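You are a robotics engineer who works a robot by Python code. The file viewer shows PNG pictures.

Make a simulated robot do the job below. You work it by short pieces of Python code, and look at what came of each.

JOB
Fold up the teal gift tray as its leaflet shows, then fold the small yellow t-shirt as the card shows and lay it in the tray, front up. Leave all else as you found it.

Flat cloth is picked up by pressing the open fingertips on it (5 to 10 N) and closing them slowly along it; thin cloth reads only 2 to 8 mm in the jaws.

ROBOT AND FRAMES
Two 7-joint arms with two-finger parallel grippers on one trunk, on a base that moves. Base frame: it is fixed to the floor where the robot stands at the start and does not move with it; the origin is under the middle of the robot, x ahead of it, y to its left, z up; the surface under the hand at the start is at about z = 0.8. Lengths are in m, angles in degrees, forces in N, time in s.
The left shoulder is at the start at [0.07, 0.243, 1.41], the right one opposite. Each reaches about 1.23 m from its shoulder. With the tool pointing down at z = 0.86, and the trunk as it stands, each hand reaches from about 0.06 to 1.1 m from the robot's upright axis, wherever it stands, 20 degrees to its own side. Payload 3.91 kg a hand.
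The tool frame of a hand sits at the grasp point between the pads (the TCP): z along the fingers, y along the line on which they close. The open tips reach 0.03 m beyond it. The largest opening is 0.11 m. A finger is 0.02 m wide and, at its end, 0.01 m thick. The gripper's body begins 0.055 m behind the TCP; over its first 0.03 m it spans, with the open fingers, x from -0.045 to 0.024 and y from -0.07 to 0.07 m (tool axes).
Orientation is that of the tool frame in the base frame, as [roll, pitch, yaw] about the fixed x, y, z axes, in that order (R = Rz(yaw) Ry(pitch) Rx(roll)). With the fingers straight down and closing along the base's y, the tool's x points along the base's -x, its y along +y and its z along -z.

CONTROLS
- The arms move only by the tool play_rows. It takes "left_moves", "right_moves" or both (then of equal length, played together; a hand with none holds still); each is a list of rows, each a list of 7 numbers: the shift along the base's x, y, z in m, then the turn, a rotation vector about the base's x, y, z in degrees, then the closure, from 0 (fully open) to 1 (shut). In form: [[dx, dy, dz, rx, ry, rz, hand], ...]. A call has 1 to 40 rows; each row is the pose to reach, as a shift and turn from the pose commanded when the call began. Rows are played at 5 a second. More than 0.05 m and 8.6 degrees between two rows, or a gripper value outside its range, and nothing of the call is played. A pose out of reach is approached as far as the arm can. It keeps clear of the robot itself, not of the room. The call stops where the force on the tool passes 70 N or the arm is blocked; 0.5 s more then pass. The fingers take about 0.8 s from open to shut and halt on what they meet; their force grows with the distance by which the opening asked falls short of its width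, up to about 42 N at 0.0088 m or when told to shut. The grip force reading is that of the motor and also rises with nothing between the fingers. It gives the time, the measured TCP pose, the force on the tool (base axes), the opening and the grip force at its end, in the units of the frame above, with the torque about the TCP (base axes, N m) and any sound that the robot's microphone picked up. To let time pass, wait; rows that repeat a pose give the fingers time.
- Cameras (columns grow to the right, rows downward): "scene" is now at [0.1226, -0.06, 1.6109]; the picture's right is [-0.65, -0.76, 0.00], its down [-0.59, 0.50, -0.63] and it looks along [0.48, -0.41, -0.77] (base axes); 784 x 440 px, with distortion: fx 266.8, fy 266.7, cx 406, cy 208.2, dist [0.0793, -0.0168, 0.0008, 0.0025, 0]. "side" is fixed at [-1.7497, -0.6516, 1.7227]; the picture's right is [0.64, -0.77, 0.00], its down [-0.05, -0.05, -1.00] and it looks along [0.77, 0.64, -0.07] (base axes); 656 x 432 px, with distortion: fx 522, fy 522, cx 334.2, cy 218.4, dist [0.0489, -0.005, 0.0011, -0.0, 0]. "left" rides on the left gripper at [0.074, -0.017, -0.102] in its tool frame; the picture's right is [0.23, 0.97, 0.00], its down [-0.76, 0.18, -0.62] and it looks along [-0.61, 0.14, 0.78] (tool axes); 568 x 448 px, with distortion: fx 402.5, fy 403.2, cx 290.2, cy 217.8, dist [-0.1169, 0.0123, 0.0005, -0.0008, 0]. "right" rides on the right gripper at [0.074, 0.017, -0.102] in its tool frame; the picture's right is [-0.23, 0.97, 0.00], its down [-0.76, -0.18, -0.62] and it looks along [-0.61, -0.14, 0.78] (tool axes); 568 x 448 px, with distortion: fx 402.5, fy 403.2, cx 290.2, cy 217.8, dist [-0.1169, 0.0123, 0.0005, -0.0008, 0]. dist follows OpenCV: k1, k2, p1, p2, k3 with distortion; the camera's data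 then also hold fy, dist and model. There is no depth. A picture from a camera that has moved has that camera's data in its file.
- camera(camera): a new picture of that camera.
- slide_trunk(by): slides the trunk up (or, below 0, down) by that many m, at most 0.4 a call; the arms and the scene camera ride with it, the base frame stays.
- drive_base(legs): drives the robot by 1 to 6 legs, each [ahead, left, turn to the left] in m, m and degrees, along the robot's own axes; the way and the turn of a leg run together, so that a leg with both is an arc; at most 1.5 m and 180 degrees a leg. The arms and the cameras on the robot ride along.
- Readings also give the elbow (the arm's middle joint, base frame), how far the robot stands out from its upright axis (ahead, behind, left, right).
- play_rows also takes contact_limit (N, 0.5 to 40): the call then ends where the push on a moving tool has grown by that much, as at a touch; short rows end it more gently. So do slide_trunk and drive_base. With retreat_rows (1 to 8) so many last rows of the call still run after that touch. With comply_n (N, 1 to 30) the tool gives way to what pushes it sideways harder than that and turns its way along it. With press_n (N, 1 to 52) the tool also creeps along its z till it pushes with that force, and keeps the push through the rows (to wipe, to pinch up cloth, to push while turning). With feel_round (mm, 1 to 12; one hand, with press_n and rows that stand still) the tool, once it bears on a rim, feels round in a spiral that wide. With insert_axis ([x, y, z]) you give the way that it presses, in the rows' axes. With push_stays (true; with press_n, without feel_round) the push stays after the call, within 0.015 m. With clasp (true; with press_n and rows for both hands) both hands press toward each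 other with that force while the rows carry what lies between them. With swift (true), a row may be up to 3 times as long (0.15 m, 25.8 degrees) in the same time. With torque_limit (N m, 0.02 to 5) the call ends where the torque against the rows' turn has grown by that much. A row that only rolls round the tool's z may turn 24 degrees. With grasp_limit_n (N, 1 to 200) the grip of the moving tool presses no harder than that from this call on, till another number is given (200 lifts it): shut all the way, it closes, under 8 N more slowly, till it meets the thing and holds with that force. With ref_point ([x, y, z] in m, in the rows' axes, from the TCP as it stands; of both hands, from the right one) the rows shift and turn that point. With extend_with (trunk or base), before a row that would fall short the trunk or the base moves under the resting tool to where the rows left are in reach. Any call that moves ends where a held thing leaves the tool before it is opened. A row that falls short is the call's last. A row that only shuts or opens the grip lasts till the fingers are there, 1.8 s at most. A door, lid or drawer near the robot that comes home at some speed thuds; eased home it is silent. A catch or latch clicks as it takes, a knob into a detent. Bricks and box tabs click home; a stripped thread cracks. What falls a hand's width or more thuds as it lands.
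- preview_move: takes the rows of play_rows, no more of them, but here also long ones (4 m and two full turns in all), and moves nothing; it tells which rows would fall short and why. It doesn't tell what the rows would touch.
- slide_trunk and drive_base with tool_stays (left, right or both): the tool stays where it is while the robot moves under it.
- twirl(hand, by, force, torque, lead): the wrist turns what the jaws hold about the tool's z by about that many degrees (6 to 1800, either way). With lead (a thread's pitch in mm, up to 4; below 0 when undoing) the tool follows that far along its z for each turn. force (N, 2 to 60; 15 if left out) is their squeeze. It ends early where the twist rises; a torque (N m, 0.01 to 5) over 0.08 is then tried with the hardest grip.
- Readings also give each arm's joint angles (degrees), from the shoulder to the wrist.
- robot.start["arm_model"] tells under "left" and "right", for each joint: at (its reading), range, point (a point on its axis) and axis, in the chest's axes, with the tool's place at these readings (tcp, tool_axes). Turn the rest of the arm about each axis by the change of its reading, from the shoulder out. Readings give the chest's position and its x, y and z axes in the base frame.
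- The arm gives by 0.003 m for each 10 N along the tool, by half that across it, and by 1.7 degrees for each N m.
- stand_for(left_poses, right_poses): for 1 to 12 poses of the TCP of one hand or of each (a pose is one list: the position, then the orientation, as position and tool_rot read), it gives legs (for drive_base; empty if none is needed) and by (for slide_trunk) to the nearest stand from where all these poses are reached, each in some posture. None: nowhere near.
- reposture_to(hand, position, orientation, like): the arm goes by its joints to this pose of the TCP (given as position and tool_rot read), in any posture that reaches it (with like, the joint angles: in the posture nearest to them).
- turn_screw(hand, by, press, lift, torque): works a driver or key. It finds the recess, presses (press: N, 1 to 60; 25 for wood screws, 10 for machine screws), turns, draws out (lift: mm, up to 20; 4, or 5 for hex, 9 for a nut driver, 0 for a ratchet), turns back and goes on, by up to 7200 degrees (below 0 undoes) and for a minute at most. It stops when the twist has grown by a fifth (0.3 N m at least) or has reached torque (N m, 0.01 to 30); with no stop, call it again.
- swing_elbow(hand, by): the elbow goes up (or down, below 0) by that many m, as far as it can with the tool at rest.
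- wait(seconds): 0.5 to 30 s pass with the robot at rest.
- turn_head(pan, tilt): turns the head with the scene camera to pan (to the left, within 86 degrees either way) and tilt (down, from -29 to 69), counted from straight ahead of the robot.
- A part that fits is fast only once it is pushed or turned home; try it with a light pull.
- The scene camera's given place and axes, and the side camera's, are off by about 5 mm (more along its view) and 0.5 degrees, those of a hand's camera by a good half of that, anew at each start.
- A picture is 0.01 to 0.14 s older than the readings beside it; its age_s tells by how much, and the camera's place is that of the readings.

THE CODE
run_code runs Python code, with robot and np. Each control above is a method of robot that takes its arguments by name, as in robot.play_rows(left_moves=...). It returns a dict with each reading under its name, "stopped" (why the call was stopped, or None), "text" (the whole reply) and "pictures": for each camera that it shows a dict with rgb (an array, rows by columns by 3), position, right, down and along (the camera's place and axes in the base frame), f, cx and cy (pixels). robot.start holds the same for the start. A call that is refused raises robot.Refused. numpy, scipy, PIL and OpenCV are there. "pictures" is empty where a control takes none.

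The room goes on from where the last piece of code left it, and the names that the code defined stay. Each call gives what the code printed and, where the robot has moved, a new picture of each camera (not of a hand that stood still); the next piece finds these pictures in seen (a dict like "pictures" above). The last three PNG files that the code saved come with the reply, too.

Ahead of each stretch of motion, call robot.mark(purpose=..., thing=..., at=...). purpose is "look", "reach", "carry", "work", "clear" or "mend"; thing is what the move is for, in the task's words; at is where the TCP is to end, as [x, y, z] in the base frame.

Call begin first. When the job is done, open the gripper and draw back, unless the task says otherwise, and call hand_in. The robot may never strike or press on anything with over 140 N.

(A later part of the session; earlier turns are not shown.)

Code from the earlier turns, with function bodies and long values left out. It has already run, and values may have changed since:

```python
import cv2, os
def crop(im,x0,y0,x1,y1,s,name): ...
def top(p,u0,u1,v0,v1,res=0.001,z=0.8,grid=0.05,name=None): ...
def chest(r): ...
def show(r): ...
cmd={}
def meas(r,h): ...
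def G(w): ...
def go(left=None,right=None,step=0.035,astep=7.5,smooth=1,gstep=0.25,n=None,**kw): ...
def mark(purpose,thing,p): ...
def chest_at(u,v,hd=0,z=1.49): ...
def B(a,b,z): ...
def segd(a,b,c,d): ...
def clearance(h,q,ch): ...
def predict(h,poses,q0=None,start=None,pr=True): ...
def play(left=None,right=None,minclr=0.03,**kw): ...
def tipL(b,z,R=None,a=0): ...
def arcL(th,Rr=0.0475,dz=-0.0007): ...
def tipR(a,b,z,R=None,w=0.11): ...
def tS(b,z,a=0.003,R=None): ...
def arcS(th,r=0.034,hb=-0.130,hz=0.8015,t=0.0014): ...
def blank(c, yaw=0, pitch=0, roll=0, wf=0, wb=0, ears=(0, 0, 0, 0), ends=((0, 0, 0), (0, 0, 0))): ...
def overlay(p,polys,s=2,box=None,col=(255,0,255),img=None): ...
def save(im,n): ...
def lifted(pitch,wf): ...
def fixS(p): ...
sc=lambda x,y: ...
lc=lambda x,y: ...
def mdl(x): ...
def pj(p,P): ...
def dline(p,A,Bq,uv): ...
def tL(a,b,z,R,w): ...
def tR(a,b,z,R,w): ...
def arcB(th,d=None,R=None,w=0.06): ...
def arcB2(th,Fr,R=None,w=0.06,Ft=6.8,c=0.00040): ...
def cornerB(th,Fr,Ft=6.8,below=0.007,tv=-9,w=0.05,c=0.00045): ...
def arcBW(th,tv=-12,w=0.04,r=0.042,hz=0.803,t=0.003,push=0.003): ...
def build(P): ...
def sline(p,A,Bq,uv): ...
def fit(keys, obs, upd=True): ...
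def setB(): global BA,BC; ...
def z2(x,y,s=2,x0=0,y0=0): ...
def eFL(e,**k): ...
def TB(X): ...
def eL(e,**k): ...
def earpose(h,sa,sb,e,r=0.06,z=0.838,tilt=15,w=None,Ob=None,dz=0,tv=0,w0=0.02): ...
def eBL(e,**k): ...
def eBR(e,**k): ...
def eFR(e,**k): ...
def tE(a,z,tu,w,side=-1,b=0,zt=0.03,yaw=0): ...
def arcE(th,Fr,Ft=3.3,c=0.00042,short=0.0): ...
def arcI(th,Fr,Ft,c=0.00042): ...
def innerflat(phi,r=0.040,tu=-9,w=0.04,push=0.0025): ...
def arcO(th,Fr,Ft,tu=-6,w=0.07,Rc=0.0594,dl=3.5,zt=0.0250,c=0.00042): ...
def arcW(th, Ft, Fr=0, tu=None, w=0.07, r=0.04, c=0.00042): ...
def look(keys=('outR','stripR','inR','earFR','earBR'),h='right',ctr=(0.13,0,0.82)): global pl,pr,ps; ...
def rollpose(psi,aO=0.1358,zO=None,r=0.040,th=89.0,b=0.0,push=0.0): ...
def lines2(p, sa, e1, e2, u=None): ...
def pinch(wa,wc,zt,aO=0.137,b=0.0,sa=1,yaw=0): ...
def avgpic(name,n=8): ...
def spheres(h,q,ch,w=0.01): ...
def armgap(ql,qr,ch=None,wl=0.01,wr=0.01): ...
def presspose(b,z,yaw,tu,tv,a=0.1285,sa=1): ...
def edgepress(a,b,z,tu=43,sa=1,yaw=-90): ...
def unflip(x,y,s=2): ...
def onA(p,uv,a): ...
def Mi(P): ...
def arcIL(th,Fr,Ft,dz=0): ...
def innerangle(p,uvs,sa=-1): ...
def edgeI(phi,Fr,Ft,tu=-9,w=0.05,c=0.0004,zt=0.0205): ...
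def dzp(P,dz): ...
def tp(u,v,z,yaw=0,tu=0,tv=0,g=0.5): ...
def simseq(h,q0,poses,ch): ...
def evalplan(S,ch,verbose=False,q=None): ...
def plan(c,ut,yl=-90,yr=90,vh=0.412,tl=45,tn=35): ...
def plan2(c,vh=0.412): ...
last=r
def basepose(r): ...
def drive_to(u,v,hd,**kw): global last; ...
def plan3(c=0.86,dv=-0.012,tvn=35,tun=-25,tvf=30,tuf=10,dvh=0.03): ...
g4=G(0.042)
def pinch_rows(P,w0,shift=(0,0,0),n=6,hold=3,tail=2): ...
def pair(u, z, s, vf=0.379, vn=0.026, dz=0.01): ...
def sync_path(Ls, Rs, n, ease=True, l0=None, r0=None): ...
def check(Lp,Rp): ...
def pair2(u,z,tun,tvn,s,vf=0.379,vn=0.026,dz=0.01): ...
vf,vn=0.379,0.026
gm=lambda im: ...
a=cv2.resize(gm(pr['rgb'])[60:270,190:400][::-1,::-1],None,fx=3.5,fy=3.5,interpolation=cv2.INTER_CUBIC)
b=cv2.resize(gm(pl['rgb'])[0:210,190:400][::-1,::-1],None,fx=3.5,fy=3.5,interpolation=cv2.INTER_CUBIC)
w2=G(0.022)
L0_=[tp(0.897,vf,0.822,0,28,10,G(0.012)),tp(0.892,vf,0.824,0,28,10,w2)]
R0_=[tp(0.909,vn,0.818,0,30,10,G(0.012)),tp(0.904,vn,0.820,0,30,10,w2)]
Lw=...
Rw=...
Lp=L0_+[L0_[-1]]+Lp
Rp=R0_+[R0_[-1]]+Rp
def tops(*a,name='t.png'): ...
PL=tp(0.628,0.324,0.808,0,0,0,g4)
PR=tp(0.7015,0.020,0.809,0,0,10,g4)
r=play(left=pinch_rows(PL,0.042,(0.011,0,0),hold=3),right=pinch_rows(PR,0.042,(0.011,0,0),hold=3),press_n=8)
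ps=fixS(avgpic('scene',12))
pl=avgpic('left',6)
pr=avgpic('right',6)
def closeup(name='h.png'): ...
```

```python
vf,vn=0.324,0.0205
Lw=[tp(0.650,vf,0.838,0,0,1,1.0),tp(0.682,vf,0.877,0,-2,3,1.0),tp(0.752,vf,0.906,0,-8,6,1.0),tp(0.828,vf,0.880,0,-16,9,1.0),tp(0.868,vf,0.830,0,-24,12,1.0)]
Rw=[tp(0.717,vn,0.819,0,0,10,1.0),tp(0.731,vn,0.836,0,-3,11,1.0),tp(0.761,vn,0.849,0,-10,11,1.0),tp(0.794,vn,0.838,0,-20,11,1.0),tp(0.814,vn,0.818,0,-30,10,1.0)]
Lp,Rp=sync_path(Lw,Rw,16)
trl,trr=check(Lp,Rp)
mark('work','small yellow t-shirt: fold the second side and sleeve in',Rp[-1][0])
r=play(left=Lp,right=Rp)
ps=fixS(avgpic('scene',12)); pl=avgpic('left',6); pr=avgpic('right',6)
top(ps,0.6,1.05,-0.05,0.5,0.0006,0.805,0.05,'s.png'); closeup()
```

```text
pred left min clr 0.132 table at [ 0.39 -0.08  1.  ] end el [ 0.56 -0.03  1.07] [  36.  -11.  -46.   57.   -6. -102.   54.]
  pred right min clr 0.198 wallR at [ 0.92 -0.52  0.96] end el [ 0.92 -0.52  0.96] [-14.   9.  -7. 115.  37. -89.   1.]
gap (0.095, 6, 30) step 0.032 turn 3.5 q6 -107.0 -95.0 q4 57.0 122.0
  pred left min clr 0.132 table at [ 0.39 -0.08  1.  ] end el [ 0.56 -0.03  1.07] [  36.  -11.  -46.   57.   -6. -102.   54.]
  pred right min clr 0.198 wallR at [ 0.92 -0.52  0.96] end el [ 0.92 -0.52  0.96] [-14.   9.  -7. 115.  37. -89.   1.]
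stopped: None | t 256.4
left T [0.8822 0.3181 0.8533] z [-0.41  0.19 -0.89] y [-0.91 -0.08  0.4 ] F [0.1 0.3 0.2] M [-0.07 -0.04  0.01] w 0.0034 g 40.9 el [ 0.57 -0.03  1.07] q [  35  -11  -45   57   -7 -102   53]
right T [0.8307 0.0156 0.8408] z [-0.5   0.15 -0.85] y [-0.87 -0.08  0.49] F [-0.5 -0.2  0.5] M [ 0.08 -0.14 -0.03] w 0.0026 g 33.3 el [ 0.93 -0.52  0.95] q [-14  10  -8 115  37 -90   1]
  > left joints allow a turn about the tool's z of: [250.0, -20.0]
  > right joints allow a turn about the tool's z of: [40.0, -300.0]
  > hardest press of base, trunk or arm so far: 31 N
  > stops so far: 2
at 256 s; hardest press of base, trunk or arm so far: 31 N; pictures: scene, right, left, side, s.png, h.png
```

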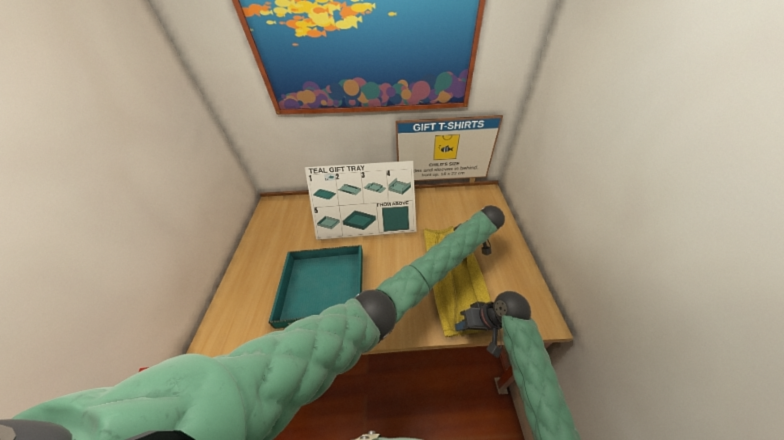

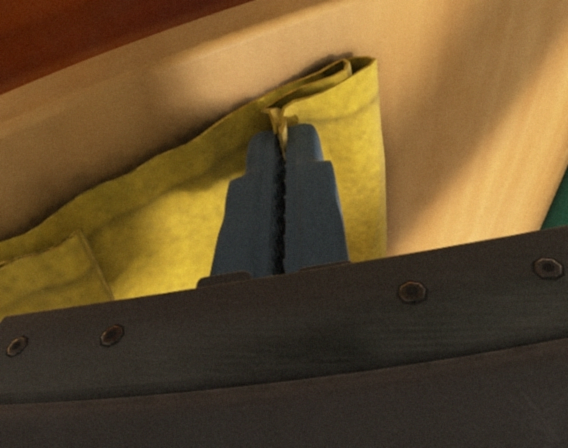

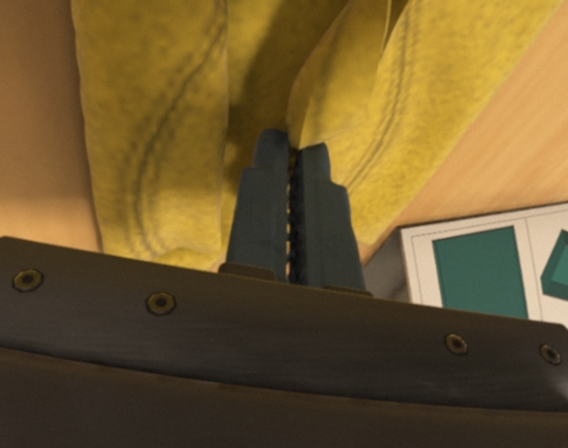

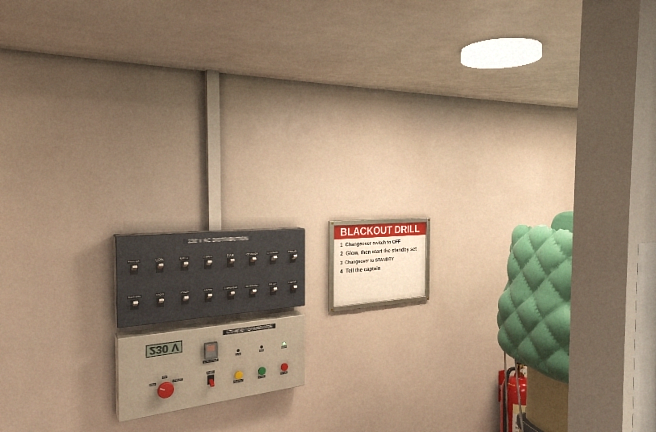

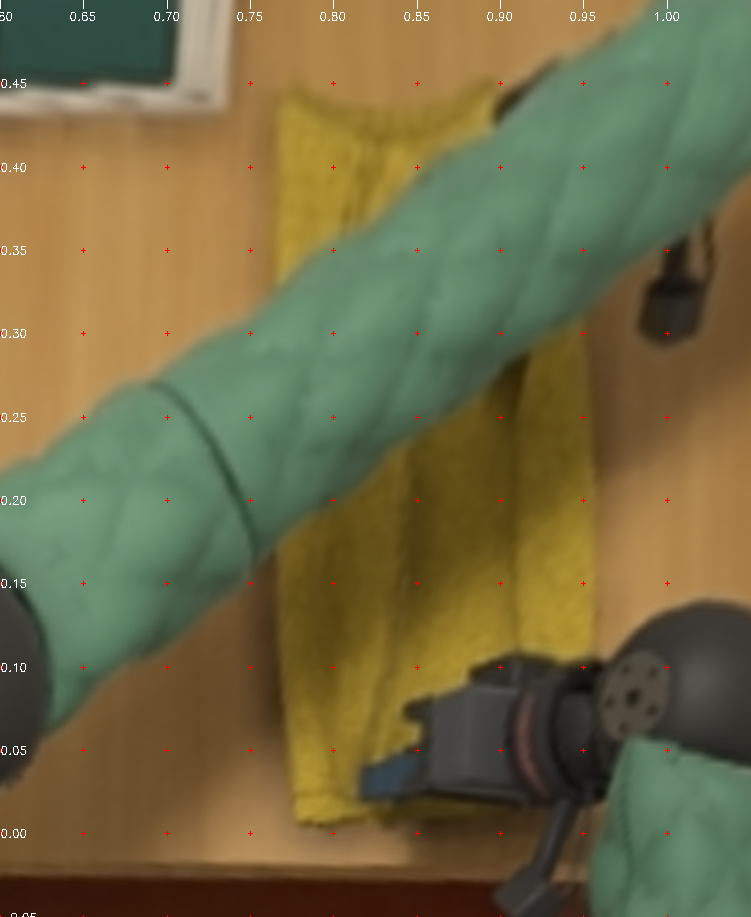

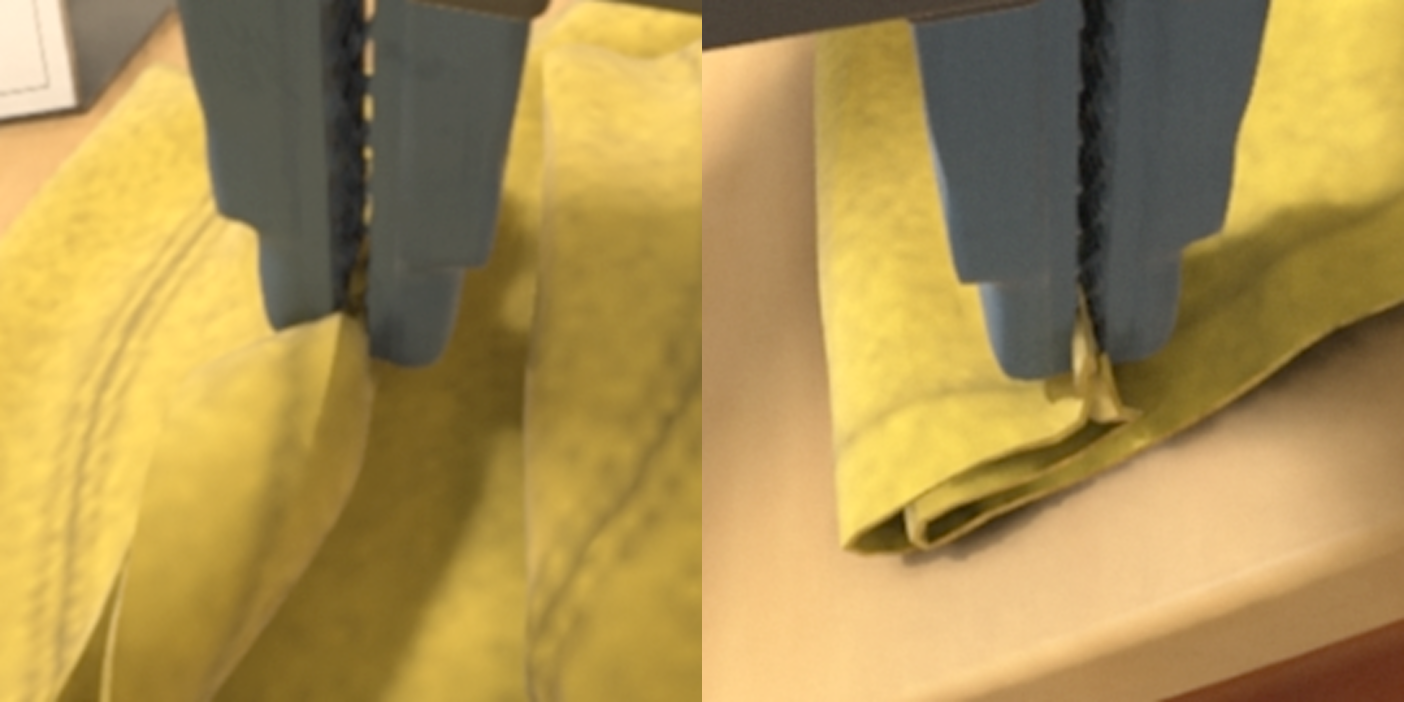

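```python
def plan4(yl=-90,yr=90,t=8,ut=0.37):
    S=[]
    S.append(('rel',[tp(0.895,0.324,0.852,0,-24,12),tp(0.86,0.2,0.90,yl*0.4,-8,10),tp(0.795,0.02,0.87,yl,t,0),tp(0.795,0.012,0.80,yl,t,0)],
                    [tp(0.842,0.02,0.842,0,-30,10),tp(0.90,0.02,0.885,yr*0.4,-18,8),tp(0.915,0.025,0.87,yr,-t,0),tp(0.915,0.02,0.80,yr,-t,0)]))
    S.append(('up',[tp(0.79,0.22,0.99,yl,t,15)],[tp(0.91,0.225,0.99,yr,-t,15)]))
    S.append(('down',[tp(0.785,0.40,0.825,yl,t,-10)],[tp(0.905,0.41,0.825,yr,-t,-10)]))
    S.append(('pick2',[tp(0.785,0.425,0.80,yl,t,0)],[tp(0.905,0.43,0.80,yr,-t,0)]))
    S.append(('lift',[tp(0.785,0.30,1.10,yl,t,30)],[tp(0.905,0.30,1.10,yr,-t,30)]))
    S.append(('carry',[tp(ut-0.06,0.31,1.10,yl,t,30)],[tp(ut+0.06,0.31,1.10,yr,-t,30)]))
    S.append(('lay',[tp(ut-0.06,0.31,1.02,yl,t,25),tp(ut-0.06,0.125,0.83,yl,t,15)],[tp(ut+0.06,0.31,1.02,yr,-t,25),tp(ut+0.06,0.125,0.83,yr,-t,15)]))
    return S
q={h:np.array(last[h+'_joint angles']) for h in ('left','right')}
evalplan(plan4(),chest(last),True,dict(q));
```

```text
rel L 0.11 lever R -0.05 wallR gap (0.004, 18, 24) [ 18.  17. -63. 105.  25. -90. -16.] [  0.  36. -31. 112.  38. -88. -62.] [ 0.29 -0.14  0.98] [ 1.16 -0.43  1.04]
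    up L 0.11 lever R -0.04 wallR gap (0.053, 30, 18) [ 34.  17. -56. 106.  27. -98. -21.] [ 20.  30. -29. 111.  39. -94. -63.] [ 0.31 -0.    1.06] [ 1.14 -0.26  1.05]
  down L 0.15 lever R -0.02 wallR gap (0.053, 30, 18) [ 45.   5. -49.  53.  47. -87. -47.] [ 43.  11. -37.  51.  42. -93. -79.] [0.43 0.06 1.11] [ 1.   -0.04  1.11]
 pick2 L 0.24 table R 0.11 wallR gap (0.053, 30, 18) [ 44.   5. -51.  53.  41. -78. -46.] [ 41.  12. -37.  53.  40. -83. -80.] [0.42 0.06 1.11] [ 1.01 -0.06  1.1 ]
  lift L 0.18 lever R -0.03 wallR gap (0.052, 30, 18) [ 42.  18. -55. 108.  21. -97. -23.] [ 27.  29. -28. 113.  36. -89. -63.] [0.31 0.06 1.11] [ 1.15 -0.21  1.07]
 carry L -0.14 wallL R -0.01 wallR gap (0.052, 30, 18) [ 20.  67. -32. 122.  48. -68. -38.] [ 36.  -7. -53.  95.  10. -95. -43.] [-0.09 -0.14  1.28] [ 0.82 -0.07  1.07]
   lay L -0.14 wallL R 0.19 table gap (0.052, 30, 18) [  1.  64. -42. 118.  37. -56. -32.] [ 17.  -0. -61.  94.   8. -87. -38.] [-0.09 -0.22  1.22] [ 0.85 -0.23  0.97]
at 256 s; hardest press of base, trunk or arm so far: 31 N; pictures: none, as the robot has not moved
```

```python
for yl,yr,t in ((-90,-90,12),(90,-90,25),(90,90,12)):
    print(yl,yr); evalplan(plan4(yl,yr,t),chest(last),True,dict(q));
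print('base left'); 
q2=dict(q); evalplan(plan4(-90,90,8),chest_at(0.50,-0.46,-12,1.48),True,q2);
```

```text
-90 -90
   rel L 0.10 lever R 0.16 wallR gap (-0.005, 18, 31) [ 16.  18. -61. 106.  26. -86. -17.] [  -9.   -1.    4.  112.   12. -105.   79.] [ 0.28 -0.15  0.98] [ 0.84 -0.46  0.94]
    up L 0.10 lever R 0.17 wallR gap (0.031, 14, 32) [ 33.  18. -54. 107.  29. -94. -22.] [  12.    1.   -1.  111.   17. -109.   87.] [ 0.3  -0.01  1.05] [ 0.9  -0.27  0.96]
  down L 0.14 lever R 0.17 wallR gap (0.031, 14, 32) [ 44.   6. -48.  55.  50. -85. -47.] [ 39.   0.  -8.  51.  17. -99.  89.] [0.42 0.06 1.11] [ 0.92 -0.05  1.08]
 pick2 L 0.23 table R 0.18 wallR gap (0.032, 14, 32) [ 43.   6. -50.  55.  44. -75. -48.] [ 36.   1.  -8.  52.  17. -89.  86.] [0.41 0.05 1.1 ] [ 0.92 -0.07  1.07]
  lift L 0.16 lever R 0.18 wallR gap (0.031, 14, 32) [ 41.  19. -54. 109.  23. -93. -24.] [  19.    4.   -4.  112.   20. -101.   90.] [0.3  0.05 1.1 ] [ 0.93 -0.21  0.99]
 carry L -0.15 wallL R 0.21 wallR gap (0.031, 14, 32) [ 18.  68. -30. 121.  52. -64. -41.] [ 25. -16. -41.  96.  -1. -94. 121.] [-0.09 -0.15  1.28] [ 0.73 -0.14  1.03]
   lay L -0.15 wallL R 0.33 wallR gap (0.031, 14, 32) [ -1.  65. -39. 117.  41. -52. -35.] [  7.  -6. -48.  95.   1. -85. 128.] [-0.09 -0.23  1.23] [ 0.79 -0.31  0.95]
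90 -90
   rel L 0.16 wallR R 0.12 wallR gap (0.005, 32, 32) [-14. -13. -19. 108.   6. -88. 115.] [  -9.    7.    3.  109.   33. -104.   85.] [ 0.49 -0.44  0.96] [ 0.91 -0.47  0.95]
    up L 0.34 lever R 0.12 wallR gap (0.039, 32, 32) [  7. -13. -16. 109.   6. -96. 114.] [  12.    8.   -1.  108.   36. -106.   92.] [ 0.53 -0.25  0.97] [ 0.95 -0.28  0.97]
  down L 0.17 table R 0.13 wallR gap (0.039, 32, 32) [ 32. -11.  -2.  58.  18. -92. 110.] [ 40.   3.  -9.  47.  32. -98.  88.] [ 0.54 -0.04  1.05] [ 0.94 -0.05  1.09]
 pick2 L 0.18 table R 0.13 wallR gap (0.039, 32, 32) [ 31. -11.  -3.  57.  16. -81. 106.] [ 38.   3.  -8.  48.  32. -88.  83.] [ 0.53 -0.05  1.05] [ 0.94 -0.06  1.08]
  lift L 0.16 table R 0.13 wallR gap (0.039, 32, 32) [ 16. -12. -16. 111.   4. -93. 110.] [ 20.   7.  -2. 109.  37. -99.  90.] [ 0.53 -0.18  0.98] [ 0.96 -0.21  0.99]
 carry L 0.10 lever R 0.16 wallR gap (0.039, 32, 32) [  10.   12.   22.  118.   39. -103.   90.] [ 22. -15. -36.  98.  10. -88. 115.] [ 0.28 -0.18  0.97] [ 0.74 -0.16  1.02]
   lay L 0.08 lever R 0.33 wallR gap (0.039, 32, 32) [-14.   5.  23. 114.  37. -92.  81.] [  3.  -6. -42.  97.  11. -77. 119.] [ 0.3  -0.41  0.95] [ 0.79 -0.35  0.95]
90 90
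   rel L 0.16 wallR R -0.05 wallR gap (0.006, 32, 14) [-11. -12. -24. 106.  -6. -94. 120.] [ -1.  36. -29. 112.  42. -86. -64.] [ 0.5  -0.42  0.96] [ 1.16 -0.44  1.04]
    up L 0.34 lever R -0.04 wallR gap (0.03, 32, 14) [  10.  -13.  -21.  107.   -6. -102.  117.] [ 19.  30. -27. 110.  43. -92. -65.] [ 0.53 -0.23  0.97] [ 1.14 -0.27  1.05]
  down L 0.18 table R -0.02 wallR gap (0.029, 32, 14) [ 34. -12.  -6.  55.   8. -95. 113.] [ 43.  11. -36.  50.  45. -93. -80.] [ 0.55 -0.03  1.07] [ 1.01 -0.04  1.11]
 pick2 L 0.19 table R 0.11 wallR gap (0.03, 32, 14) [ 33. -12.  -8.  55.   5. -85. 112.] [ 41.  12. -36.  52.  43. -82. -82.] [ 0.55 -0.03  1.06] [ 1.01 -0.06  1.1 ]
  lift L 0.18 table R -0.03 wallR gap (0.03, 32, 14) [ 18. -11. -21. 109.  -9. -98. 115.] [ 26.  29. -26. 112.  40. -87. -65.] [ 0.53 -0.16  0.99] [ 1.15 -0.21  1.07]
 carry L 0.09 lever R -0.01 wallR gap (0.031, 32, 14) [  10.   13.   16.  121.   25. -103.   93.] [ 35.  -6. -52.  96.  12. -92. -44.] [ 0.27 -0.19  0.97] [ 0.82 -0.08  1.06]
   lay L 0.09 lever R 0.26 wallR gap (0.031, 32, 14) [-15.   6.  17. 117.  23. -89.  87.] [ 16.   1. -59.  95.  10. -84. -40.] [ 0.29 -0.42  0.95] [ 0.86 -0.24  0.97]
base left
   rel L 0.10 lever R 0.03 wallR gap (0.004, 18, 24) [ 26.   9. -67.  93.  29. -88. -10.] [  3.  38. -26. 105.  44. -87. -73.] [ 0.28 -0.1   1.  ] [ 1.07 -0.46  1.05]
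    up L 0.10 lever R 0.05 wallR gap (0.053, 30, 18) [ 42.  10. -61.  94.  30. -94. -16.] [ 23.  32. -25. 103.  44. -92. -73.] [0.29 0.03 1.09] [ 1.06 -0.3   1.07]
  down L 0.15 lever R 0.07 wallR gap (0.053, 30, 18) [ 54.  -7. -52.  29.  51. -79. -50.] [ 52.   9. -36.  32.  42. -88. -92.] [0.45 0.07 1.19] [ 0.9  -0.03  1.18]
 pick2 L 0.31 table R 0.19 wallR gap (0.053, 30, 18) [ 53.  -6. -55.  29.  46. -69. -49.] [ 49.  10. -35.  35.  41. -78. -93.] [0.45 0.06 1.18] [ 0.9  -0.05  1.16]
  lift L 0.19 lever R 0.06 wallR gap (0.052, 30, 18) [ 50.  11. -62.  96.  24. -94. -17.] [ 29.  32. -24. 104.  42. -85. -73.] [0.28 0.08 1.15] [ 1.06 -0.25  1.09]
 carry L -0.19 wallL R 0.07 wallR gap (0.052, 30, 18) [ 34.  60. -46. 120.  43. -74. -30.] [ 36.  -1. -49.  98.  15. -94. -49.] [-0.14 -0.07  1.25] [ 0.78 -0.11  1.06]
   lay L -0.20 wallL R 0.31 wallR gap (0.052, 30, 18) [ 15.  58. -55. 117.  33. -63. -22.] [ 16.   6. -55.  98.  13. -86. -46.] [-0.14 -0.16  1.18] [ 0.81 -0.29  0.97]
at 256 s; hardest press of base, trunk or arm so far: 31 N; pictures: none, as the robot has not moved
```

```python
TL=22
def hl(u,v,z,g,tv=0): return tp(u,v,z,90,TL,tv,g)
def hr(u,v,z,g,tv=0): return tp(u,v,z,-90,-TL,tv,g)
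L0_=[tp(0.869,0.324,0.824,0,-24,12,G(0.012)),tp(0.874,0.324,0.824,0,-24,12,w2)]
R0_=[tp(0.817,0.0205,0.818,0,-30,10,G(0.012)),tp(0.822,0.0205,0.820,0,-30,10,w2)]
Lw=[tp(0.897,0.324,0.846,0,-22,12,w2),tp(0.86,0.28,0.895,25,-2,10,G(0.034)),tp(0.79,0.14,0.90,62,18,5,g4),hl(0.79,0.04,0.875,g4),hl(0.798,0.012,0.848,g4)]
Rw=[tp(0.846,0.0205,0.840,0,-30,10,w2),tp(0.895,0.0205,0.875,-25,-28,8,G(0.034)),tp(0.93,0.02,0.885,-62,-24,4,g4),hr(0.92,0.02,0.872,g4),hr(0.913,0.02,0.848,g4)]
Lp,Rp=sync_path(Lw,Rw,22,l0=L0_[-1],r0=R0_[-1]); Lp=L0_+[L0_[-1]]+Lp; Rp=R0_+[R0_[-1]]+Rp
trl,trr=check(Lp,Rp)
play(left=Lp,right=Rp,preview=True,quiet=True)
```

```text
pred left min clr 0.155 wallR at [ 0.58 -0.03  1.08] end el [ 0.5  -0.44  0.96] [-13. -13. -22. 113.   2. -95. 118.]
  pred right min clr 0.114 wallR at [ 0.92 -0.47  0.95] end el [ 0.99 -0.48  0.96] [  -9.   16.   -4.  115.   38. -104.   97.]
gap (0.016, 32, 32) step 0.036 turn 8.6 q6 -102.0 -109.0 q4 55.0 119.0
every row is in reach
at 256 s; hardest press of base, trunk or arm so far: 31 N; pictures: scene, side
```

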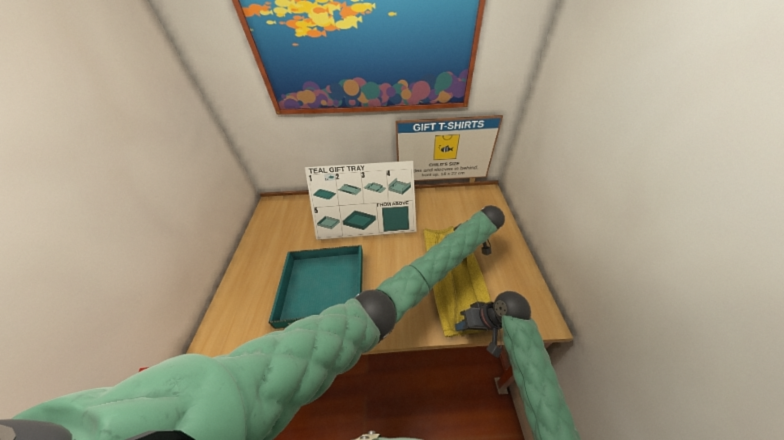

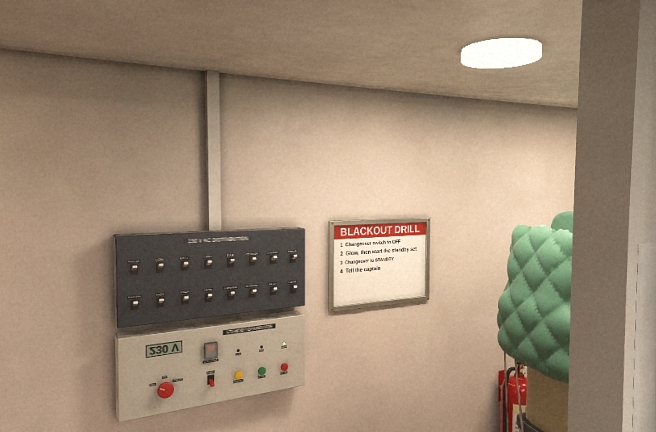

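```python
TL=24
Lw=[tp(0.897,0.324,0.846,0,-22,12,w2),tp(0.86,0.28,0.895,25,-2,10,G(0.034)),tp(0.785,0.14,0.895,62,20,8,g4),hl(0.785,0.04,0.872,g4,4),hl(0.794,0.012,0.845,g4)]
Rw=[tp(0.846,0.0205,0.840,0,-30,11,w2),tp(0.895,0.0205,0.872,-25,-28,14,G(0.034)),tp(0.93,0.02,0.875,-62,-25,11,g4),hr(0.922,0.02,0.865,g4,6),hr(0.916,0.02,0.845,g4)]
Lp,Rp=sync_path(Lw,Rw,24,l0=L0_[-1],r0=R0_[-1]); Lp=L0_+[L0_[-1]]+Lp; Rp=R0_+[R0_[-1]]+Rp
trl,trr=check(Lp,Rp)
mark('reach','small yellow t-shirt: hem corners',Rp[-1][0])
r=play(left=Lp,right=Rp)
ps=fixS(avgpic('scene',12)); pl=avgpic('left',6); pr=avgpic('right',6)
top(ps,0.65,1.05,-0.05,0.5,0.0006,0.805,0.05,'s.png')
tops((pl,0.72,0.90,-0.05,0.13,0.0003,0.807,0.02),(pr,0.82,1.0,-0.05,0.13,0.0003,0.807,0.02))
```

```text
pred left min clr 0.154 wallR at [ 0.58 -0.03  1.08] end el [ 0.5  -0.44  0.96] [-14. -13. -21. 113.   4. -94. 117.]
  pred right min clr 0.111 wallR at [ 0.86 -0.48  0.94] end el [ 0.94 -0.47  0.95] [  -9.    9.    1.  114.   35. -107.   90.]
gap (0.034, 32, 32) step 0.034 turn 7.9 q6 -102.0 -109.0 q4 55.0 120.0
  pred left min clr 0.154 wallR at [ 0.58 -0.03  1.08] end el [ 0.5  -0.44  0.96] [-14. -13. -21. 113.   4. -94. 117.]
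  pred right min clr 0.111 wallR at [ 0.86 -0.48  0.94] end el [ 0.94 -0.47  0.95] [  -9.    9.    1.  114.   35. -107.   90.]
stopped: None | t 262.9
left T [0.7818 0.0125 0.8692] z [ 0.4  -0.01 -0.91] y [-0. -1.  0.] F [-0.4  0.   0.6] M [-0.   -0.02 -0.01] w 0.0426 g 0.0 el [ 0.42 -0.39  0.94] q [ -9  -3 -28 113  12 -92 128]
right T [0.9291 0.0202 0.8696] z [-0.41 -0.01 -0.91] y [-0.  1. -0.] F [-0.6 -0.4  0.1] M [ 0.08 -0.09 -0.02] w 0.0426 g 0.0 el [ 0.98 -0.47  0.96] q [  -9   14   -2  114   39 -104   95]
  > left joints allow a turn about the tool's z of: [360.0, 0.0]
  > right joints allow a turn about the tool's z of: [100.0, -300.0]
  > hardest press of base, trunk or arm so far: 31 N
  > stops so far: 2
at 263 s; hardest press of base, trunk or arm so far: 31 N; pictures: scene, right, left, side, s.png, t.png
```

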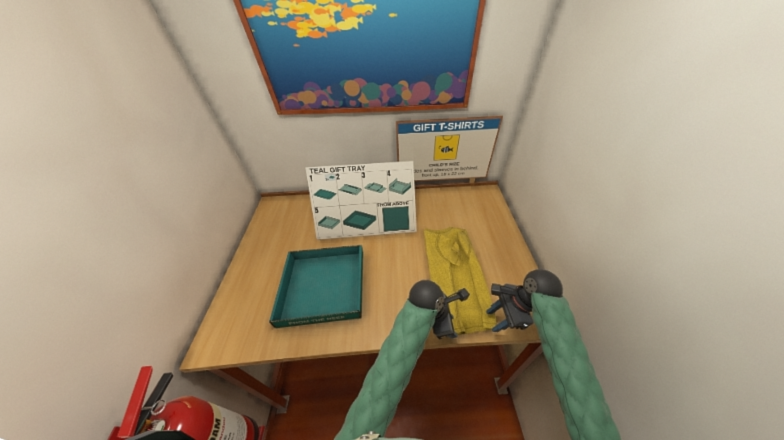

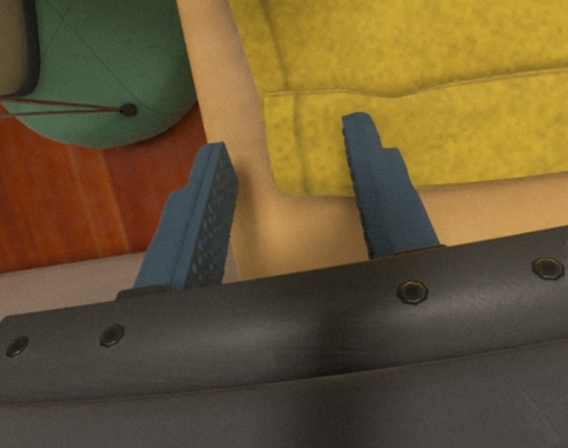

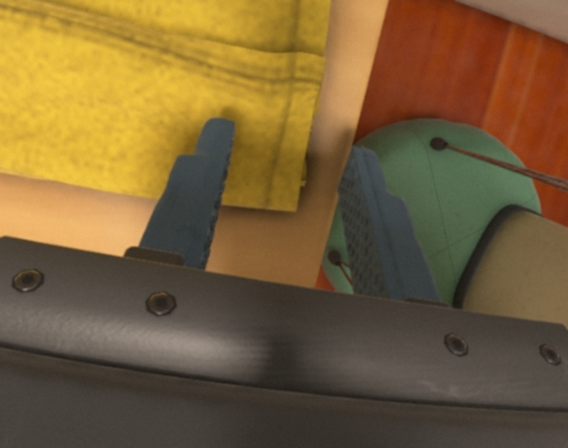

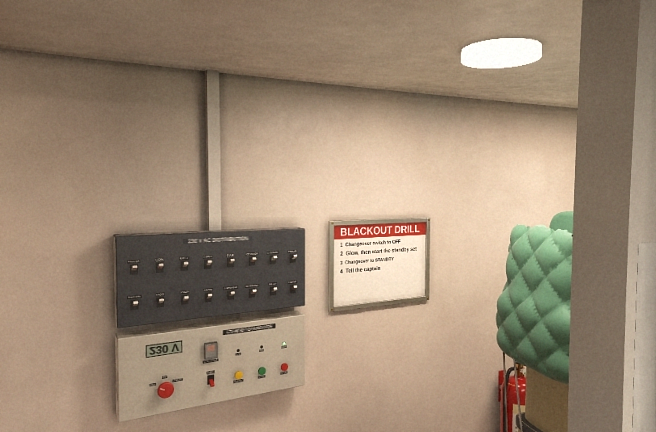

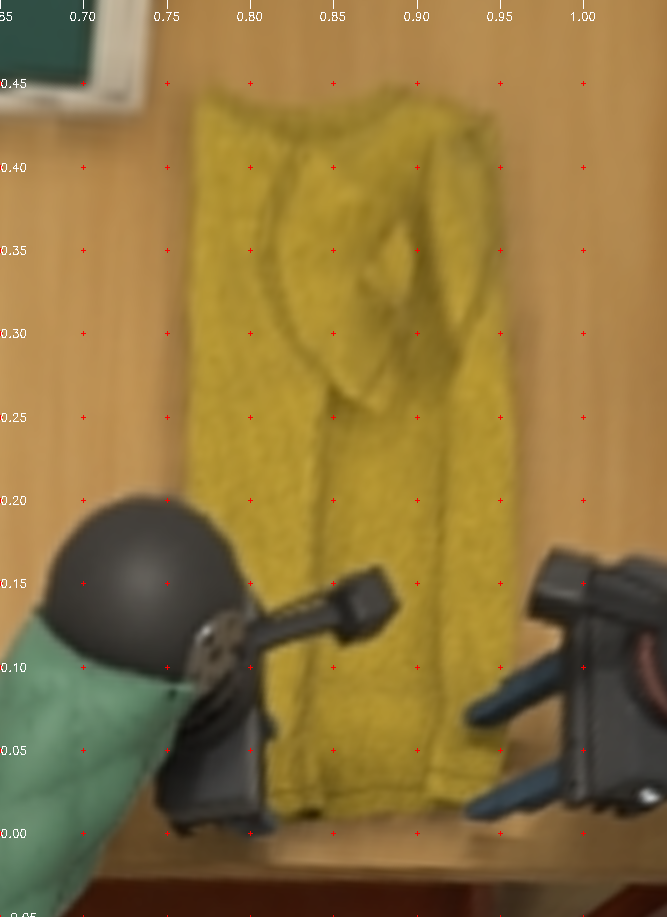

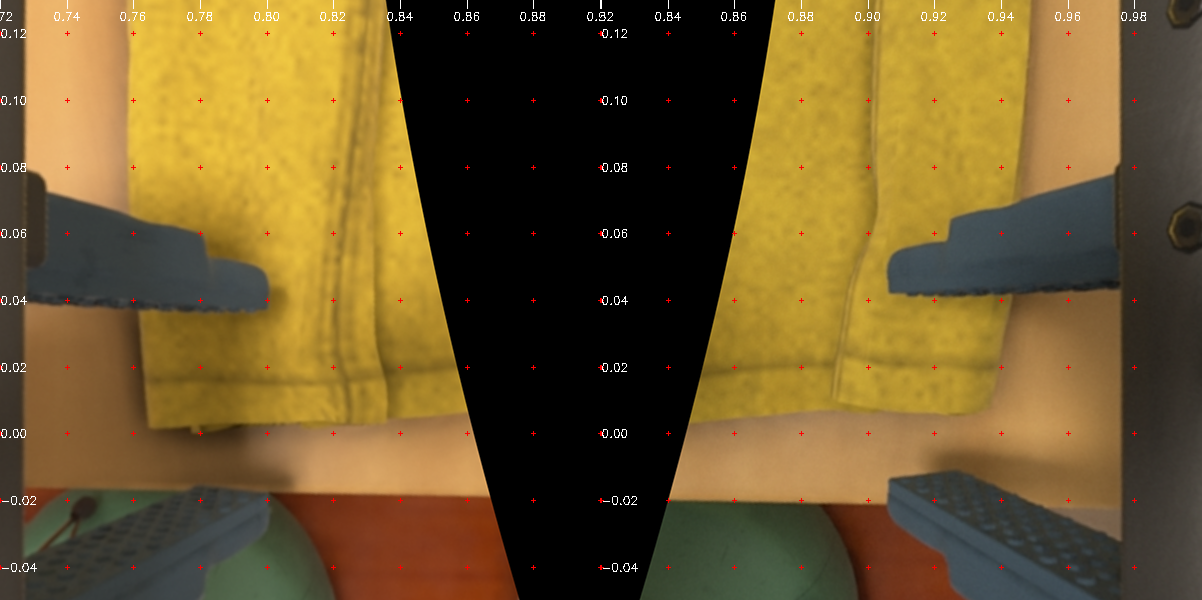

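```python
PL=hl(0.792,0.014,0.811,g4); PR=hr(0.911,0.017,0.811,g4)
mark('reach','small yellow t-shirt: pinch the hem corners',PR[0])
Lp,Rp=sync_path([PL],[PR],4); check(Lp,Rp)
r=play(left=Lp,right=Rp,quiet=True)
r=play(left=pinch_rows(PL,0.042,(0,0.011,0),hold=3),right=pinch_rows(PR,0.042,(0,0.011,0),hold=3),press_n=8)
for h in ('left','right'):
    p_,R_=meas(r,h); print(h,(p_+R_@[0,0,0.03]).round(4))
ps=fixS(avgpic('scene',12)); pl=avgpic('left',6); pr=avgpic('right',6)
top(ps,0.65,1.05,-0.05,0.5,0.0006,0.805,0.05,'s.png'); closeup()
```

```text
pred left min clr 0.286 lever at [ 0.41 -0.39  0.94] end el [ 0.41 -0.39  0.94] [ -9.  -2. -28. 109.  13. -88. 127.]
  pred right min clr 0.130 wallR at [ 0.98 -0.48  0.96] end el [ 0.97 -0.49  0.96] [ -10.   14.   -3.  111.   38. -100.   93.]
gap (0.033, 32, 32) step 0.012 turn 0.0 q6 -91.0 -103.0 q4 109.0 114.0
  pred left min clr 0.285 lever at [ 0.41 -0.39  0.94] end el [ 0.41 -0.39  0.94] [ -8.  -3. -27. 108.  13. -88. 126.]
  pred right min clr 0.134 wallR at [ 0.97 -0.47  0.96] end el [ 0.97 -0.47  0.96] [  -8.   14.   -3.  110.   38. -100.   93.]
stopped: None | t 266.6
left T [0.781  0.0245 0.8345] z [ 0.41 -0.   -0.91] y [-0. -1.  0.] F [-0.2 -2.1  9.6] M [-0.01 -0.03  0.02] w 0.003 g 33.8 el [ 0.42 -0.38  0.94] q [ -8  -3 -27 108  13 -88 126]
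right T [0.9235 0.0275 0.8351] z [-0.42  0.   -0.91] y [-0.  1.  0.] F [-1.2 -1.2  7. ] M [ 0.08 -0.03  0.  ] w 0.0078 g 7.3 el [ 0.98 -0.47  0.96] q [  -8   14   -3  110   38 -100   93]
  > left joints allow a turn about the tool's z of: [360.0, -10.0]
  > right joints allow a turn about the tool's z of: [80.0, -290.0]
  > hardest press of base, trunk or arm so far: 31 N
  > stops so far: 2
left [0.7932 0.0244 0.8071]
right [0.911  0.0275 0.8078]
at 267 s; hardest press of base, trunk or arm so far: 31 N; pictures: scene, right, left, side, s.png, h.png
```

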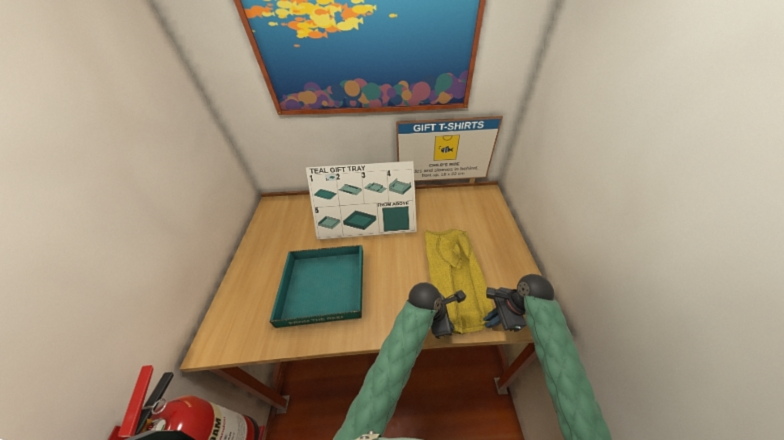

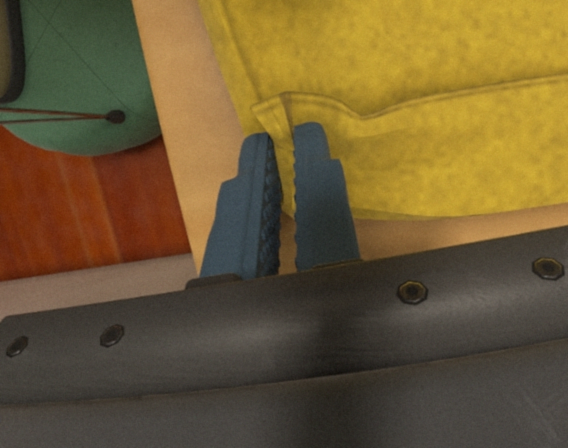

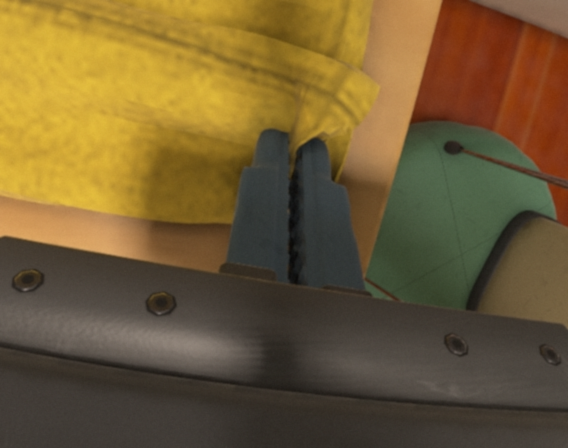

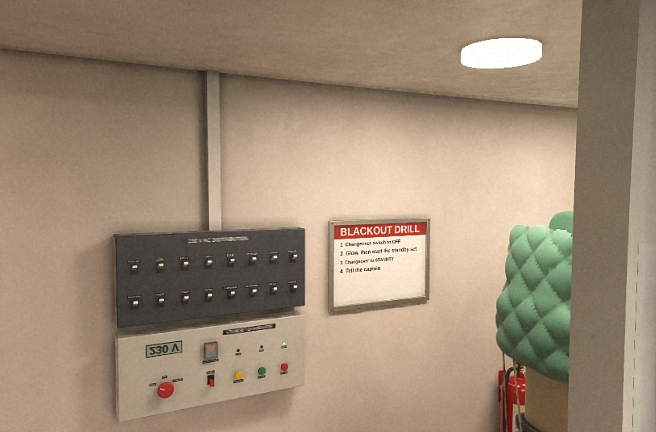

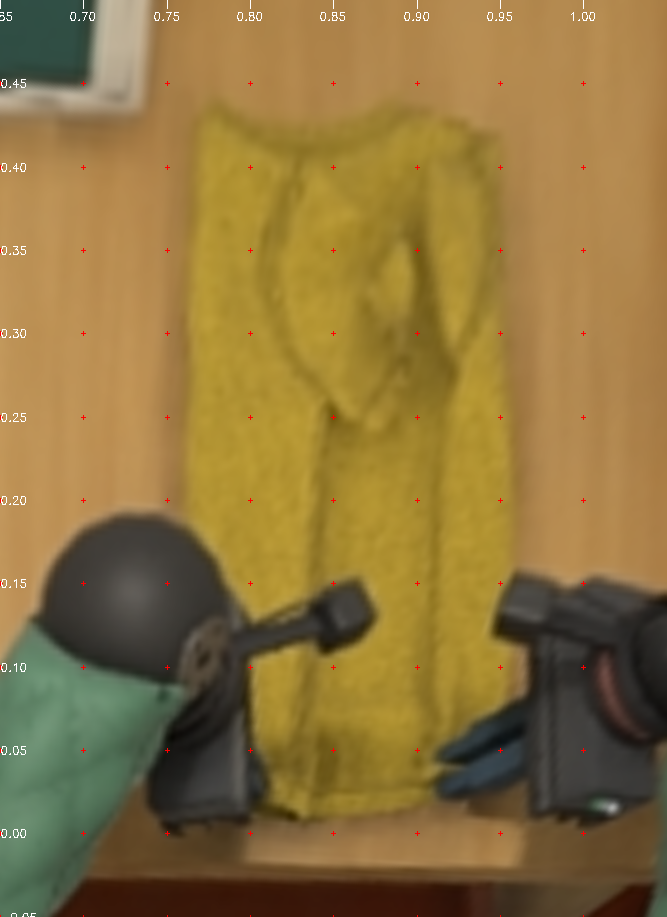

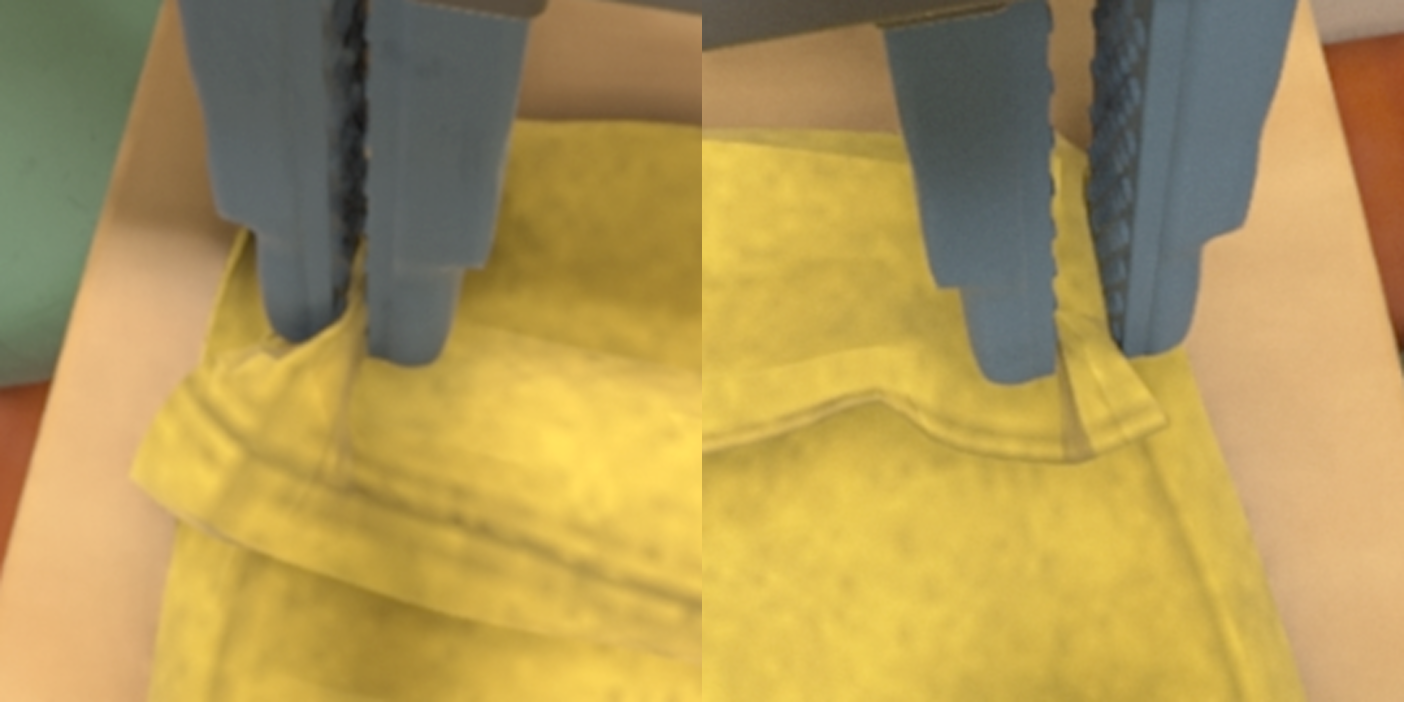

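```python
import inspect
r=robot.camera(camera='scene'); show(r)
ps=fixS(avgpic('scene')); pl=avgpic('left'); pr=avgpic('right')
top(ps,0.6,1.1,-0.08,0.5,0.001,0.803,0.05,'t.png')
closeup()
save(np.hstack([gm(pl['rgb']),gm(pr['rgb'])]),'lr.png')
```

```text
stopped: None | t None
  > taken
at 267 s; hardest press of base, trunk or arm so far: 31 N; pictures: t.png, h.png, lr.png
```

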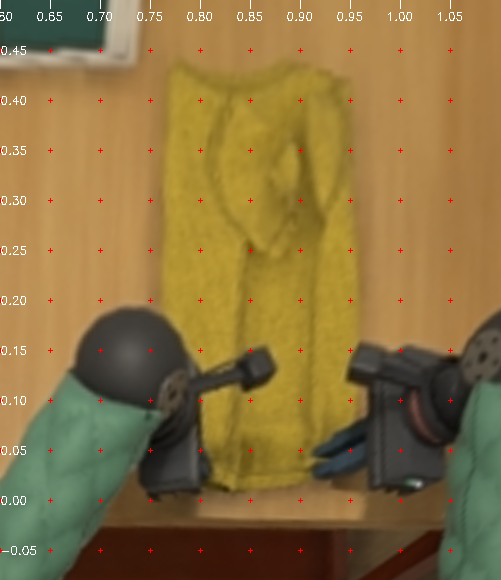

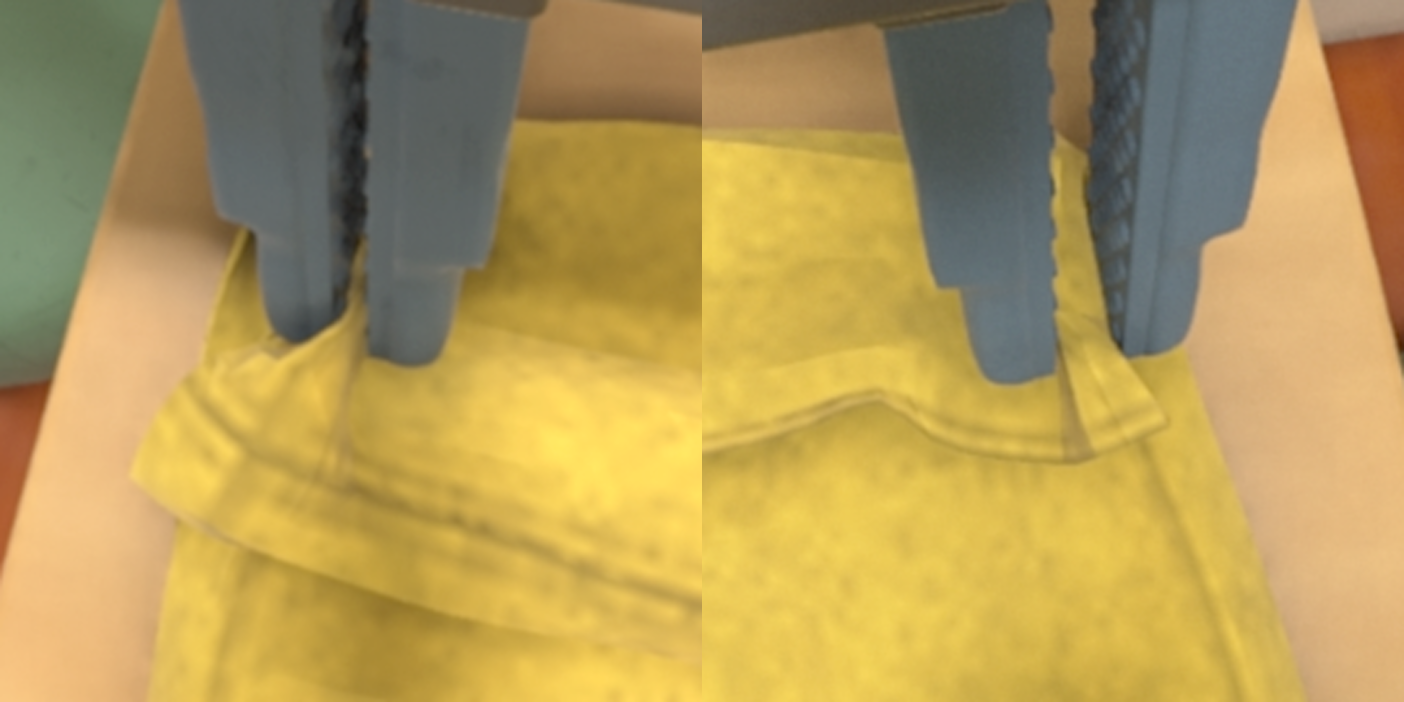

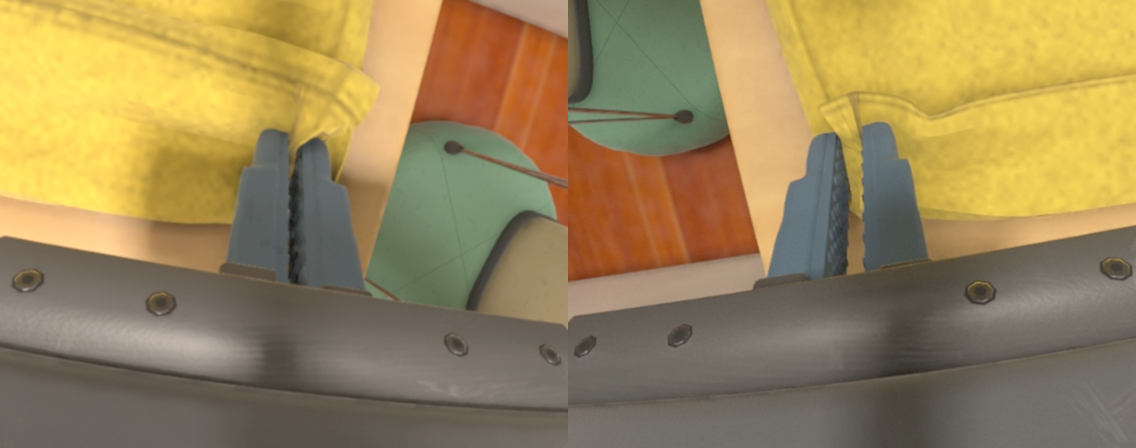

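```python
mark('work','small yellow t-shirt: fold the hem up to the collar',[0.785,0.385,0.85])
L0=cmd['left']; R0=cmd['right']
tl=L0[0]+L0[1]@[0,0,0.03]; tr=R0[0]+R0[1]@[0,0,0.03]; print(tl,tr)
Lp=[];Rp=[]
for dz,dv in ((0.001,0),(0.002,0),(0.003,0),(0.008,0.001),(0.02,0.006),(0.035,0.015),(0.048,0.026)):
    Lp.append(hl(tl[0]-dz*0.04,tl[1]+dv,tl[2]+dz,1.0,dz*100)); Rp.append(hr(tr[0]+dz*0.04,tr[1]+dv,tr[2]+dz,1.0,dz*100))
check(Lp,Rp)
r=play(Lp,Rp,quiet=True); show(r)
ps=fixS(avgpic('scene')); pl=avgpic('left'); pr=avgpic('right')
top(ps,0.6,1.1,-0.08,0.5,0.001,0.803,0.05,'t.png')
save(np.hstack([gm(pl['rgb']),gm(pr['rgb'])]),'lr.png')
```

```text
[0.7932 0.0244 0.8071] [0.911  0.0275 0.8078]
  pred left min clr 0.281 lever at [ 0.41 -0.37  0.94] end el [ 0.41 -0.37  0.94] [ -7.  -3. -27. 112.  11. -89. 126.]
  pred right min clr 0.134 wallR at [ 0.98 -0.46  0.96] end el [ 0.98 -0.46  0.96] [  -7.   14.   -3.  114.   38. -101.   93.]
gap (0.031, 32, 32) step 0.017 turn 1.5 q6 -89.0 -101.0 q4 108.0 114.0
stopped: None | t 268.6
left T [0.7791 0.0486 0.8802] z [ 0.41  0.07 -0.91] y [-0.   -1.   -0.08] F [-0.5  0.   0. ] M [-0.03 -0.09 -0.01] w 0.003 g 34.6 el [ 0.42 -0.37  0.94] q [ -7  -3 -27 112  11 -89 126]
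right T [0.9247 0.0513 0.8806] z [-0.4   0.07 -0.91] y [-0.    1.    0.08] F [-0.7 -0.4  0.3] M [ 0.07 -0.1  -0.03] w 0.0072 g 4.3 el [ 0.98 -0.46  0.96] q [  -7   14   -3  114   38 -101   93]
  > left joints allow a turn about the tool's z of: [360.0, -10.0]
  > right joints allow a turn about the tool's z of: [80.0, -300.0]
  > hardest press of base, trunk or arm so far: 31 N
  > stops so far: 2
at 269 s; hardest press of base, trunk or arm so far: 31 N; pictures: scene, right, left, side, t.png, lr.png
```

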